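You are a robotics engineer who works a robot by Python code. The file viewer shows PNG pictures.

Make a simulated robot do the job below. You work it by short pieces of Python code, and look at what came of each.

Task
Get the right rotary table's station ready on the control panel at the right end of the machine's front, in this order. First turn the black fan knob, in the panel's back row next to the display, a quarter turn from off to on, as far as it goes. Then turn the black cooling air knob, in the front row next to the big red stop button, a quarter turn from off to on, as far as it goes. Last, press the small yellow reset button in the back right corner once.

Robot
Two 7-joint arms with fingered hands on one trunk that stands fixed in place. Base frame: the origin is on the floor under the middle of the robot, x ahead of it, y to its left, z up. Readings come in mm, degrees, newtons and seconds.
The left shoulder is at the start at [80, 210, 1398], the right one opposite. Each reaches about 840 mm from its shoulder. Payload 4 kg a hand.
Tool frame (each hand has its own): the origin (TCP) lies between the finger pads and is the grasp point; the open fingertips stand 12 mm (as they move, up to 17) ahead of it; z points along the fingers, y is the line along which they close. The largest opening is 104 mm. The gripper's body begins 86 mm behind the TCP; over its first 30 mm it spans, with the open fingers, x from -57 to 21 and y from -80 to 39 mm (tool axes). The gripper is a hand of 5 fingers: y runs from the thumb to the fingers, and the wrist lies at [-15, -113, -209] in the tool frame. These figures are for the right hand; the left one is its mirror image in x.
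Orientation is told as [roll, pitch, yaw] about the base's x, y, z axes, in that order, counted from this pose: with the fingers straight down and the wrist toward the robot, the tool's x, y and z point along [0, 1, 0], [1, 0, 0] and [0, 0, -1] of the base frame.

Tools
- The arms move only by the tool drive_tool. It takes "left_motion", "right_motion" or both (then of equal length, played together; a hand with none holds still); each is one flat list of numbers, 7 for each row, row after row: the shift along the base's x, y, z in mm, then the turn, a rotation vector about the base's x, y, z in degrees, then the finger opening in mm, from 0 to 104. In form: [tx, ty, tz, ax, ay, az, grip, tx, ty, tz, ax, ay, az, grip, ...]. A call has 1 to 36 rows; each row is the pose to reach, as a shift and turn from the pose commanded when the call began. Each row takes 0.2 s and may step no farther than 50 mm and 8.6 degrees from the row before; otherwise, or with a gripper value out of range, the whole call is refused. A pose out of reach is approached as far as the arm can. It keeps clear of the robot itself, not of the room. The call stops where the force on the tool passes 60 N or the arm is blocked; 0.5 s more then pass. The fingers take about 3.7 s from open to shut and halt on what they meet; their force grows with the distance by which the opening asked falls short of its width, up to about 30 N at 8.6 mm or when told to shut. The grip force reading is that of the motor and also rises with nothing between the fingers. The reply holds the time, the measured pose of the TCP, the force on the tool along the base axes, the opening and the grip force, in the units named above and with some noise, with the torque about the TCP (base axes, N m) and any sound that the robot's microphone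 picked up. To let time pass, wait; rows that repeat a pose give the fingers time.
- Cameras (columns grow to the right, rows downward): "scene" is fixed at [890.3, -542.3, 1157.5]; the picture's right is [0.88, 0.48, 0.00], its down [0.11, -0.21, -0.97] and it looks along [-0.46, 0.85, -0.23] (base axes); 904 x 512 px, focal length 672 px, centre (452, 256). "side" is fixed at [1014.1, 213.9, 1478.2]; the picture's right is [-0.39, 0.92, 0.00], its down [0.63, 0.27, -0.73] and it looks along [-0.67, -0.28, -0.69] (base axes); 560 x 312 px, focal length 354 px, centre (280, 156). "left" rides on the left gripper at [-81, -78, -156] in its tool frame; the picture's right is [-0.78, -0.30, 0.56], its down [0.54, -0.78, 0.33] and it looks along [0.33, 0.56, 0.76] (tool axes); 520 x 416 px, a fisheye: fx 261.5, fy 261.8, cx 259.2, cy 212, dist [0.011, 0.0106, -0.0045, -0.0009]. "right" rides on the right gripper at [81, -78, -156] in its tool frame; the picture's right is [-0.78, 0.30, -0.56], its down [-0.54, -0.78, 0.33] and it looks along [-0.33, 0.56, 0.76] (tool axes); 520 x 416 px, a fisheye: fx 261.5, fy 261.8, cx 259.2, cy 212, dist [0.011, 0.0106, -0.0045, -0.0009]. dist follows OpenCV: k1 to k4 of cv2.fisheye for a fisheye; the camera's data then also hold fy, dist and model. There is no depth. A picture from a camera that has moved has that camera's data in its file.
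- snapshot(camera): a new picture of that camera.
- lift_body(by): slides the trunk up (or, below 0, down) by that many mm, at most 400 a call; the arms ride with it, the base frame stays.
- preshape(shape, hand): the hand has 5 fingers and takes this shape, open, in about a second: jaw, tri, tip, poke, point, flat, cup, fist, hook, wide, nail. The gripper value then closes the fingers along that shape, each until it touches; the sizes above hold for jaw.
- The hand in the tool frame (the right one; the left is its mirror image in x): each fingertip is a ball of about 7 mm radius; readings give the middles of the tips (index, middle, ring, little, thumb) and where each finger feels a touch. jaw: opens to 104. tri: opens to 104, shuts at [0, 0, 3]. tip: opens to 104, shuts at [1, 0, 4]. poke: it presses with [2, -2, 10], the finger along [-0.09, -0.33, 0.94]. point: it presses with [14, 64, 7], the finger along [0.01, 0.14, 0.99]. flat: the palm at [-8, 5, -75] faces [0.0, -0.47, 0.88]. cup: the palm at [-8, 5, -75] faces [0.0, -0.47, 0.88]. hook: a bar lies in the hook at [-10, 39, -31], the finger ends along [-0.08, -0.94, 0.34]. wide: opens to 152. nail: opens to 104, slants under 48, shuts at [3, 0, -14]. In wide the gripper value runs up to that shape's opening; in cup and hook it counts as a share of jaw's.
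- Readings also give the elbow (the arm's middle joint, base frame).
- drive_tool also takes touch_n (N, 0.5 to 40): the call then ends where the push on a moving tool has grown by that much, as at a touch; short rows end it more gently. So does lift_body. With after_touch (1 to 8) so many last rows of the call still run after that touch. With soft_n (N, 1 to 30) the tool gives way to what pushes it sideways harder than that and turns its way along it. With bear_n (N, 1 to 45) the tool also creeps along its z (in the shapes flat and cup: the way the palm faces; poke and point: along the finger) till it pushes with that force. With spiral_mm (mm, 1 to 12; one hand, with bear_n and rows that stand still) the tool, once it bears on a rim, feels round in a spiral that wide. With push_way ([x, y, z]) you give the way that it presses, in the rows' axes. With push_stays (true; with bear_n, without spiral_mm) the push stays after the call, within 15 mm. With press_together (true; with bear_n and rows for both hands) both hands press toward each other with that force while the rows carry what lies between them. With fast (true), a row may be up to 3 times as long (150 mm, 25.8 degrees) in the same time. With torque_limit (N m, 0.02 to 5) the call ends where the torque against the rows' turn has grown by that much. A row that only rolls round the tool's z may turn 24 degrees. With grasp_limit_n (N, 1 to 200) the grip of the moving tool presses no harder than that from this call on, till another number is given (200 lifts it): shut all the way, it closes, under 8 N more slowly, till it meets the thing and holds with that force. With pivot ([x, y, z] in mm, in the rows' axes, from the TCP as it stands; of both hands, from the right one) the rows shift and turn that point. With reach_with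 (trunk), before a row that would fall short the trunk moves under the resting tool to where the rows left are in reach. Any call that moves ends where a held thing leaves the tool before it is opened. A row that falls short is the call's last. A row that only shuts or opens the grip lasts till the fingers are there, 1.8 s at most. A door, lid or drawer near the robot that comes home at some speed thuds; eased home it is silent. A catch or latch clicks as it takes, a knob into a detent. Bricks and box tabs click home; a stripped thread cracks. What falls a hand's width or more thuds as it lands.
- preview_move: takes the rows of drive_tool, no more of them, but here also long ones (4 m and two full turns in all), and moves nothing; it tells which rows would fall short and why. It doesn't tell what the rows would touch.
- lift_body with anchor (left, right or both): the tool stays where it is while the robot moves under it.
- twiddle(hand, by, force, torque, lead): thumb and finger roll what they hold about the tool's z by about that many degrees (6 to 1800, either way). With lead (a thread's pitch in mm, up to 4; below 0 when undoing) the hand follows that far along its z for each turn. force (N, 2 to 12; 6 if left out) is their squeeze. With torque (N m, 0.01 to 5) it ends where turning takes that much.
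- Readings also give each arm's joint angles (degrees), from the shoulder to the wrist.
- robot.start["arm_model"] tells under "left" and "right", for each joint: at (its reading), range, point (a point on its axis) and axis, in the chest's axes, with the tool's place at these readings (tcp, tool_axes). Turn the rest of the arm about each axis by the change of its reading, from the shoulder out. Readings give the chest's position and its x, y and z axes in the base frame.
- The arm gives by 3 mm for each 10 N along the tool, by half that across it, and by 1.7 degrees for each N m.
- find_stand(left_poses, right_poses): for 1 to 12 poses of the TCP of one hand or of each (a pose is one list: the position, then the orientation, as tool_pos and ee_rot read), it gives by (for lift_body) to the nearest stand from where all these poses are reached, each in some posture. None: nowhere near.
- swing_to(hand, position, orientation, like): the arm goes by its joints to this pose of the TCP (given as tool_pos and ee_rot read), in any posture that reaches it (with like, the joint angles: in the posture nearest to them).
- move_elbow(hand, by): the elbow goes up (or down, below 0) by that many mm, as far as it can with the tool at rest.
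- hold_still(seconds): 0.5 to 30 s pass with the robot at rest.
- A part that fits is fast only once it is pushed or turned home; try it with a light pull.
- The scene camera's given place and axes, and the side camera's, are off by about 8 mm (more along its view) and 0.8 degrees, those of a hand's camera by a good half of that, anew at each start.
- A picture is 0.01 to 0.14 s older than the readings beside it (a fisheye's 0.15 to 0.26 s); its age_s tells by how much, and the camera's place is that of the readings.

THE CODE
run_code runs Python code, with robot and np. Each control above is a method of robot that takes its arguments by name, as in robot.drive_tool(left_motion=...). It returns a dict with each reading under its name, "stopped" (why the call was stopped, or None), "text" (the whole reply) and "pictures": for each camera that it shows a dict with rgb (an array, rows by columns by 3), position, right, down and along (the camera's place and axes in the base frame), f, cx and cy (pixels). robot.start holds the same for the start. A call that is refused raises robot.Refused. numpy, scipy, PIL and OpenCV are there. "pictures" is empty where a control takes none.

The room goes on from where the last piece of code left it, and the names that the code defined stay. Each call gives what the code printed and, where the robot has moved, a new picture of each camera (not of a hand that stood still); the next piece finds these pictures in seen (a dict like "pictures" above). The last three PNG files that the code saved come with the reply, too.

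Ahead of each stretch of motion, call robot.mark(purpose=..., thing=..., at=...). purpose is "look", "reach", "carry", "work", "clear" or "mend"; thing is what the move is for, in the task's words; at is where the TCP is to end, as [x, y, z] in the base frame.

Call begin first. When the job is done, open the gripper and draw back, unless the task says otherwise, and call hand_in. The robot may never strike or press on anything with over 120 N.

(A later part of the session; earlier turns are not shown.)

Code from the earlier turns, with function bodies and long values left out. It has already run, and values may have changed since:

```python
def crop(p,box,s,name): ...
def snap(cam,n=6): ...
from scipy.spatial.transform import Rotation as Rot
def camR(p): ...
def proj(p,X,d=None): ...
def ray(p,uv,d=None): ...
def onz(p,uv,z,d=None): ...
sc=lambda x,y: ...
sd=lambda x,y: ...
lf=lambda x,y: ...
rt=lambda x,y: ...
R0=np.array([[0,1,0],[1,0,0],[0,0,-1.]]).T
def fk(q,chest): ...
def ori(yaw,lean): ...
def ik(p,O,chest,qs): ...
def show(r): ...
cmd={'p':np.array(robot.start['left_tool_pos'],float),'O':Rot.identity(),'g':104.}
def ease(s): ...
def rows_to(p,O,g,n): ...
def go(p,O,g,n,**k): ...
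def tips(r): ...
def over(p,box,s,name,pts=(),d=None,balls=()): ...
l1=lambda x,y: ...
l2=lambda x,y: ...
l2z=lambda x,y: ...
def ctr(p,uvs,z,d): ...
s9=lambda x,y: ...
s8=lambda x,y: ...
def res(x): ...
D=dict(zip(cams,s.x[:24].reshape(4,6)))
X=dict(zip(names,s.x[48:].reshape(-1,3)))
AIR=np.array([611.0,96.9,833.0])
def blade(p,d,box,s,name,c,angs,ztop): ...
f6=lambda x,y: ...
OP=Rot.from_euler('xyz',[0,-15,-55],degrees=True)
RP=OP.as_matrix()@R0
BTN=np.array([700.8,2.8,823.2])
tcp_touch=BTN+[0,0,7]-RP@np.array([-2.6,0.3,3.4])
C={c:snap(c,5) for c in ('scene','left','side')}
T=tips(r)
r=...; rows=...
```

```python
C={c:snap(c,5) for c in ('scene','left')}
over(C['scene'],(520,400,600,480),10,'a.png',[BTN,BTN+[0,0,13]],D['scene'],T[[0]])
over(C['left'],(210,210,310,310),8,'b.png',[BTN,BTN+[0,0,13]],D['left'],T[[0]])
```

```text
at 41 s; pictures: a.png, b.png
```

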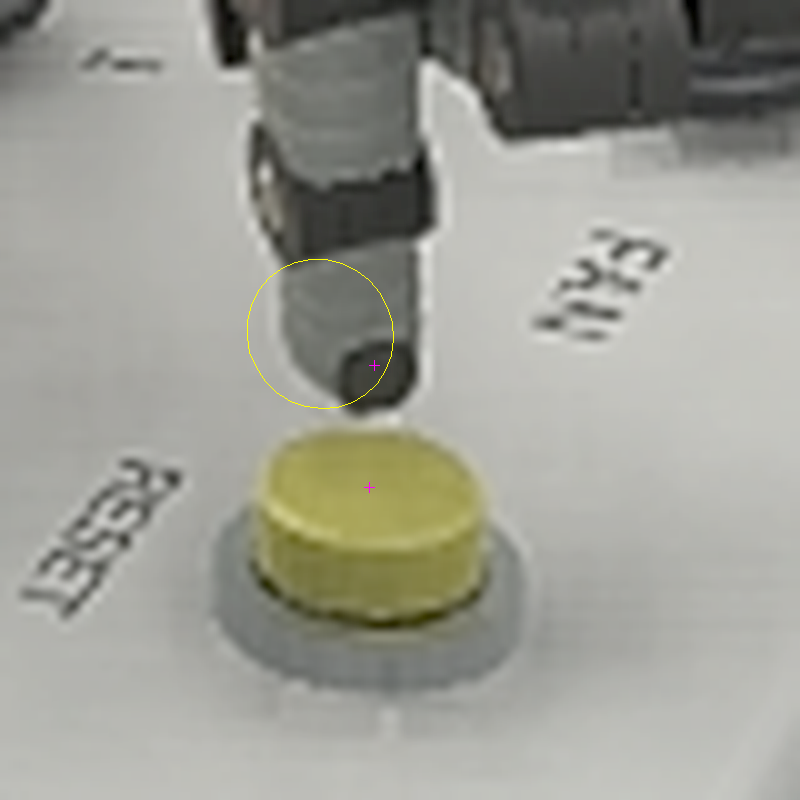

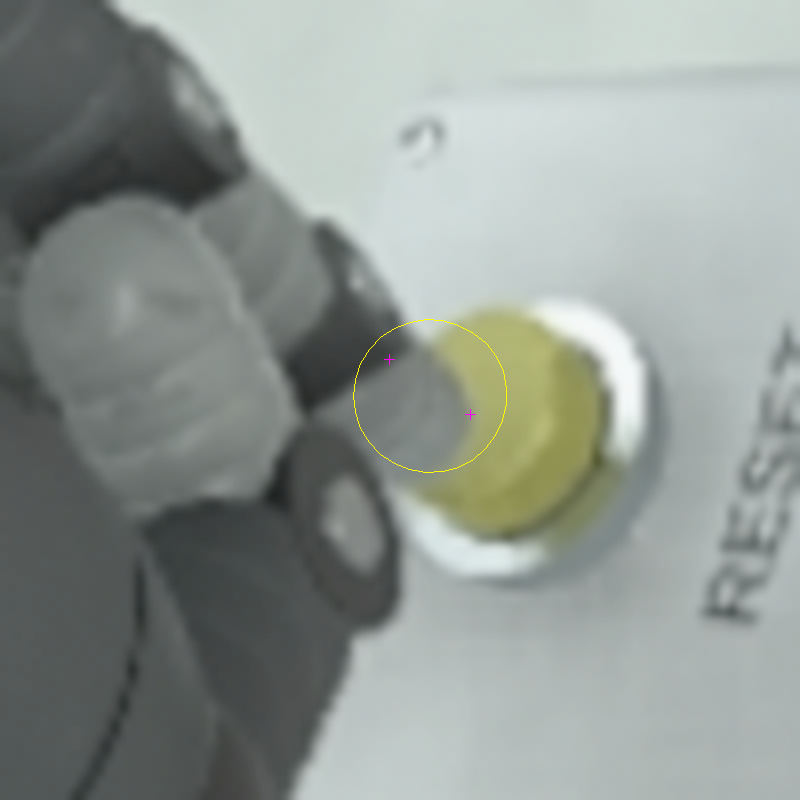

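```python
robot.mark(purpose='work',thing='small yellow reset button',at=[701.5,4,828])
rows=[]
for i,z in enumerate([1.5,3.5,5.5,7,8,9,10,11,12,13,14,15]):
    f=min(1,(i+1)/2); rows+=[3.5*f,-3.8*f,-z,0,0,0,0]
r=robot.drive_tool(left_motion=rows,touch_n=9); show(r); print(tips(r)[0])
over(r['pictures']['scene'],(520,400,600,480),10,'a.png')
```

```text
t: 44.6
left_tool_pos: [701.5, 2.8, 831.7]
left_ee_rot: [0.0, -15.1, -55.2]
left_ft_force: [-0.3, -1.1, 3.5]
left_wrist_torque: [-0.02, 0.01, -0.04]
left_finger_gap: 0.0
left_grasp_force: 0.1
left_shape: poke
left_fingertips: [[-2.4, 0.3, 3.3], [8.9, -4.1, -46.5], [25.5, -6.8, -54.6], [36.0, -7.8, -61.8], [-6.1, -2.3, -40.8]]
left_touch: [[-5.1, 3.6, 10.7], -, -, -, -]
left_joint angles: [-4.9, 58.3, -5.6, 34.9, 46.8, -59.6, -57.9]
left_elbow: [323.3, 190.8, 971.8]
left joints allow a turn about the tool's z of: [20.0, -120.0]
trunk travel left (down, up): [-518.0, 322.0]
chest position: [2.2, -0.3, 1142.2]
heard: click
stopped in row 12 (left hand): the force on the tool changed by as much as was asked; the commanded pose now lies on the row's line, as far along as the tool got
[700.2   0.5 828.6]
Traceback (most recent call last):
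  File "code20", line 7, in <module>
    over(r['pictures']['scene'],(520,400,600,480),10,'a.png')
         ~~~~~~~~~~~~~^^^^^^^^^
KeyError: 'scene'
at 45 s; pictures: scene, left, side
```

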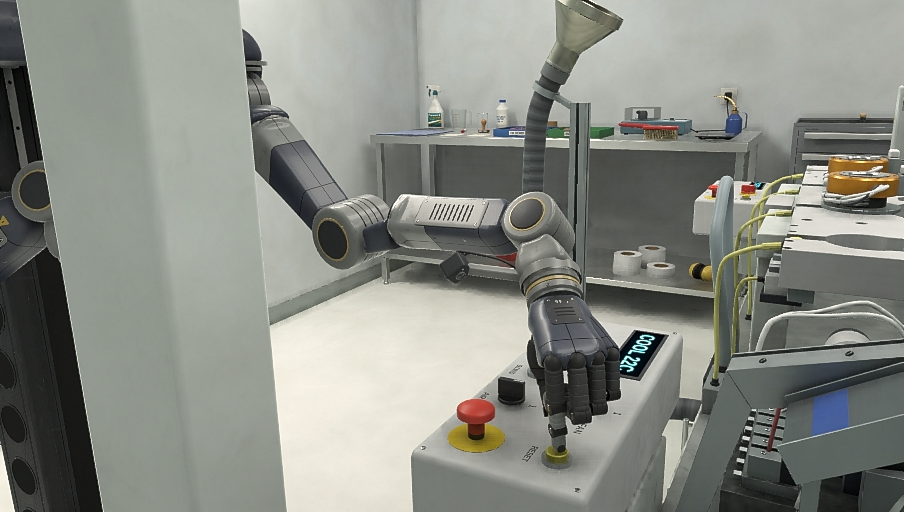

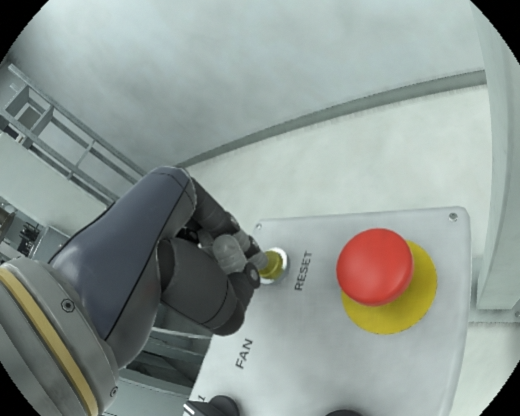

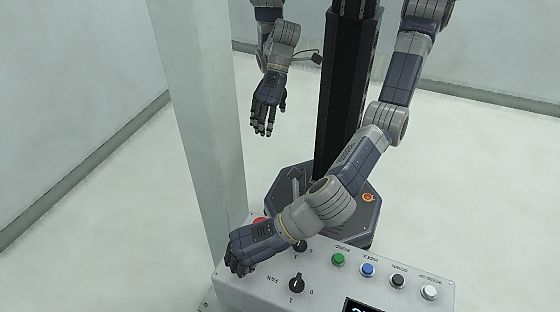

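```python
C2={c:snap(c,3) for c in ('scene',)}
over(C2['scene'],(520,400,600,480),10,'a.png',[BTN],D['scene'])
```

```text
at 45 s; pictures: a.png
```

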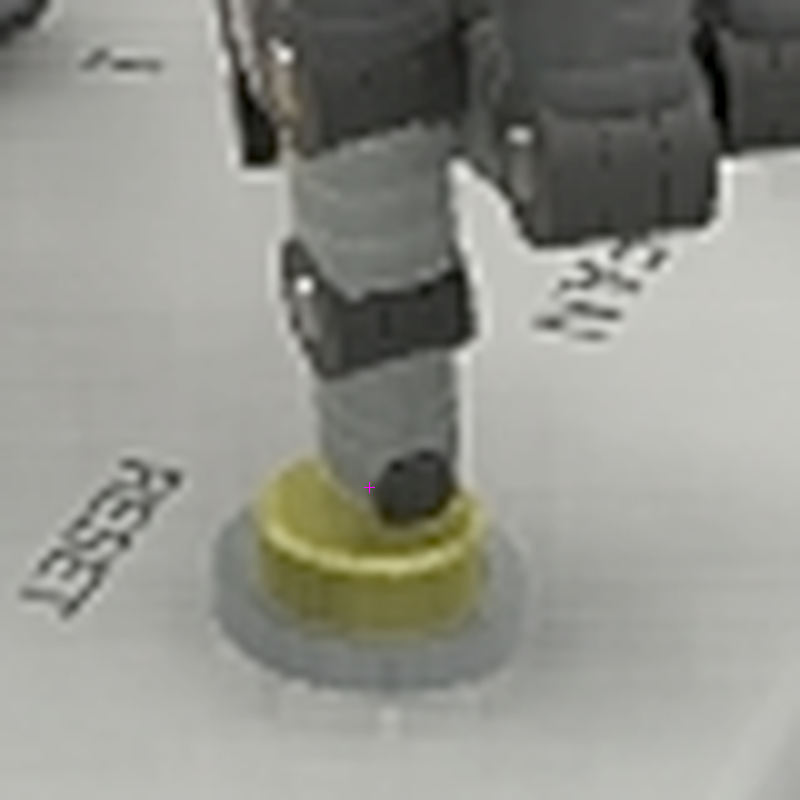

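```python
robot.mark(purpose='clear',thing='small yellow reset button',at=[601,93,972])
rows=[]; n=10
for i in range(1,n+1):
    a=ease(max(0,(i-2)/(n-2))); z=140*np.sin(np.pi/2*i/n)
    rows+=[-100*a,90*a,float(z),0,0,0,0]
r=robot.drive_tool(left_motion=rows); show(r)
if r['stopped'] is None:
    r=robot.preshape(shape='jaw',hand='left'); show(r)
C={c:snap(c,6) for c in ('scene','left','side')}
crop(C['scene'],(420,300,700,512),4,'a.png')
crop(C['side'],(200,200,460,312),5,'b.png')
u=proj(C['left'],X['air'],D['left']).astype(int); print(u)
blade(C['left'],D['left'],(u[0]-25,u[1]-25,u[0]+35,u[1]+30),8,'c.png',AIR,[-90,-84],837.5)
```

```text
t: 47.2
left_tool_pos: [602.1, 94.1, 968.0]
left_ee_rot: [0.1, -15.0, -55.2]
left_ft_force: [-0.2, 0.7, 0.1]
left_wrist_torque: [0.02, 0.02, -0.03]
left_finger_gap: 0.0
left_grasp_force: 0.1
left_shape: poke
left_fingertips: [[-3.4, -2.0, 2.3], [8.9, -4.1, -46.5], [25.7, -7.2, -56.7], [36.0, -7.8, -61.8], [-6.1, -2.3, -40.8]]
left_joint angles: [6.5, 50.7, -4.9, 78.5, 45.4, -92.2, -39.9]
left_elbow: [297.5, 234.4, 936.9]
left joints allow a turn about the tool's z of: [90.0, -190.0]
trunk travel left (down, up): [-518.0, 322.0]
chest position: [2.5, -0.0, 1142.3]
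t: 48.1
left_tool_pos: [602.2, 94.0, 967.9]
left_ee_rot: [0.0, -15.0, -55.2]
left_ft_force: [-0.2, -0.4, 0.3]
left_wrist_torque: [0.0, 0.02, 0.01]
left_finger_gap: 98.0
left_grasp_force: 0.0
left_shape: jaw
left_fingertips: [[-5.0, 56.0, 3.1], [11.1, 56.3, 4.9], [27.2, 50.7, 2.0], [42.7, 49.0, -15.3], [-0.1, -55.7, 2.7]]
left_joint angles: [6.5, 50.8, -4.9, 78.4, 45.4, -92.3, -39.9]
left_elbow: [297.5, 234.4, 936.9]
trunk travel left (down, up): [-518.0, 322.0]
chest position: [2.5, -0.0, 1142.3]
[322 310]
at 48 s; pictures: scene, left, side, a.png, b.png, c.png
```

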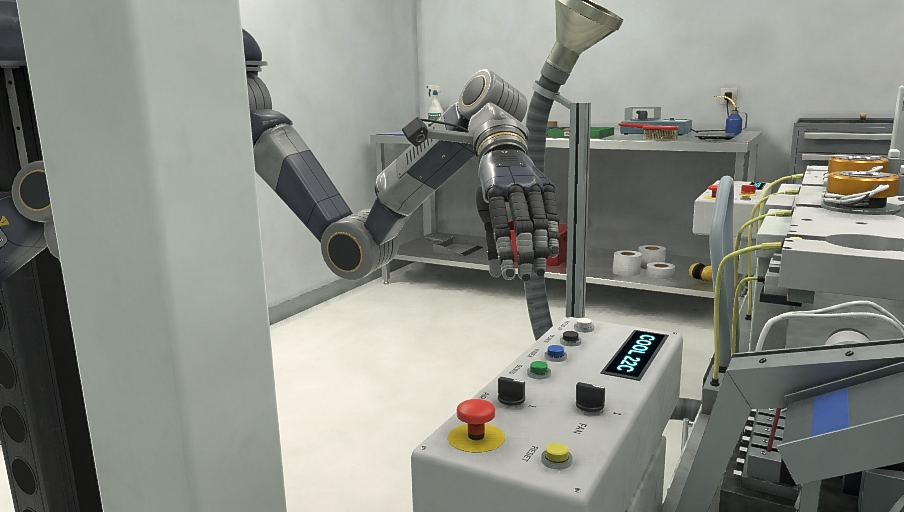

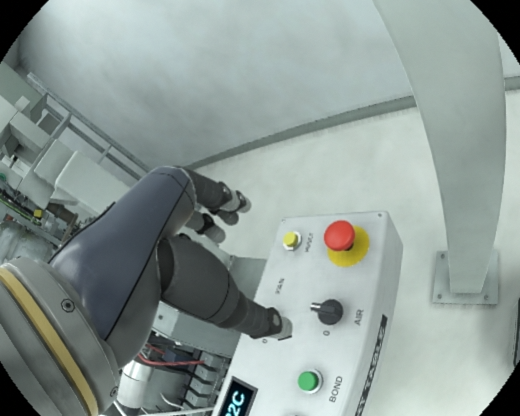

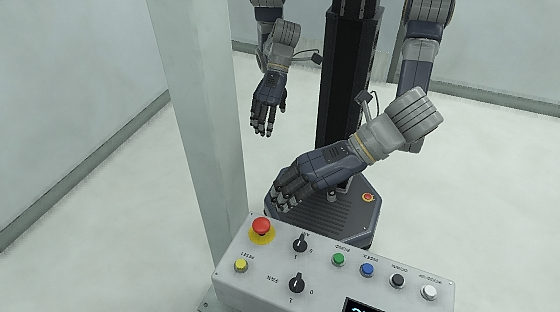

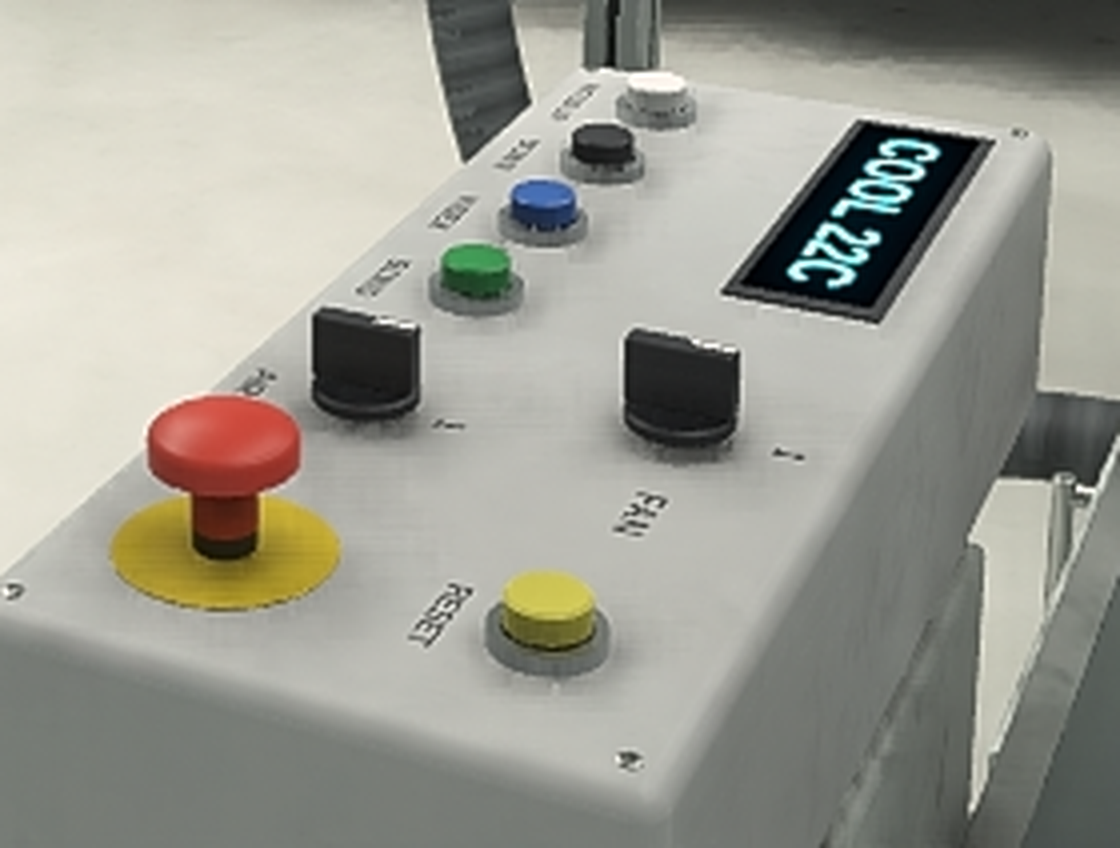

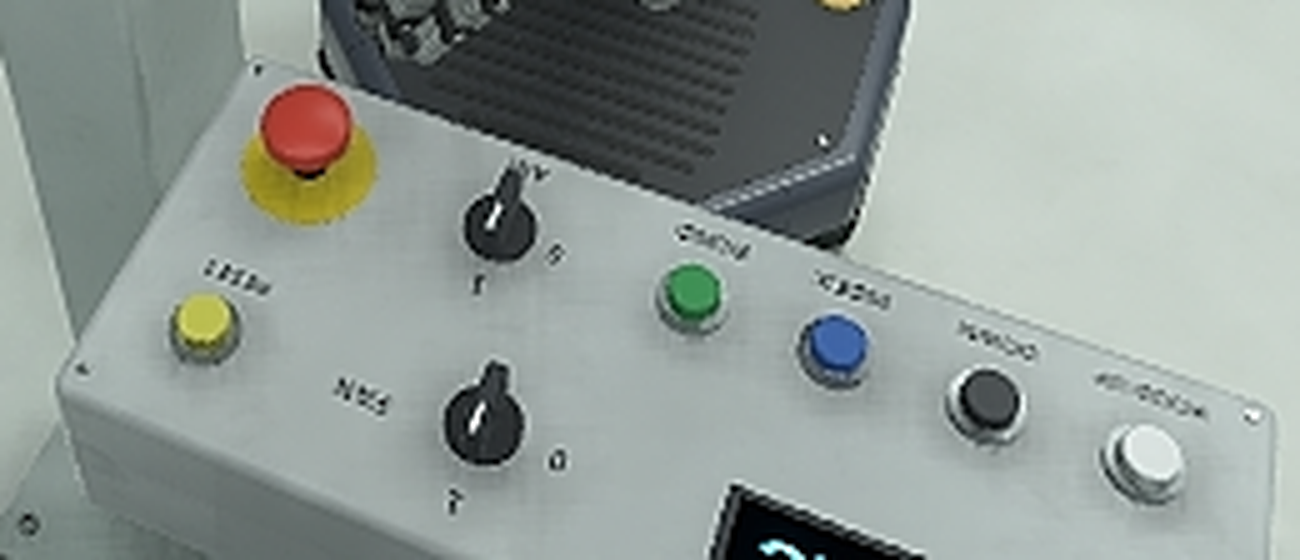

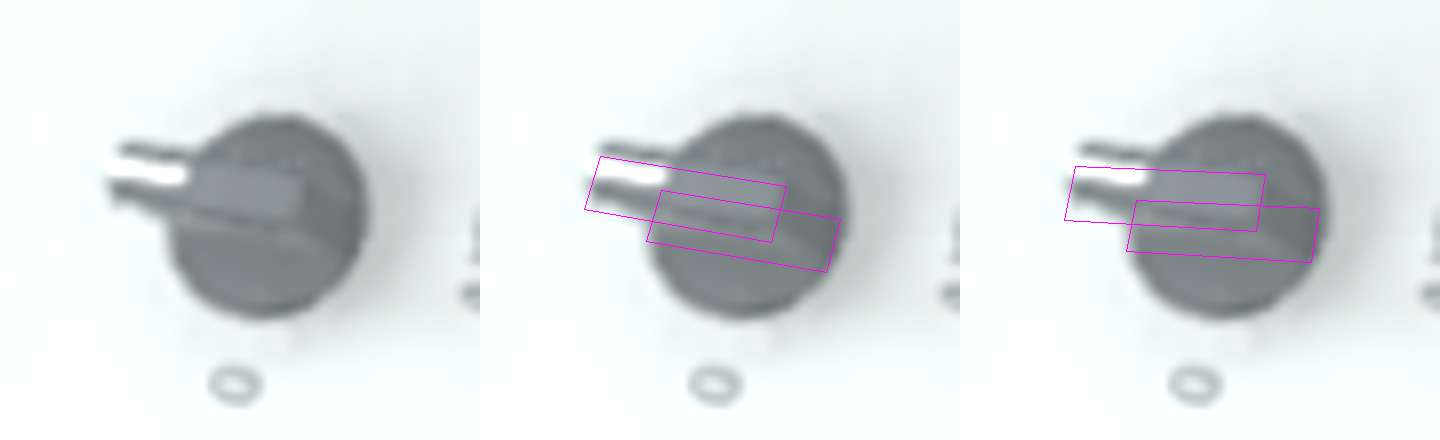

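Request:
hand_in()

```text
Handed in.
```

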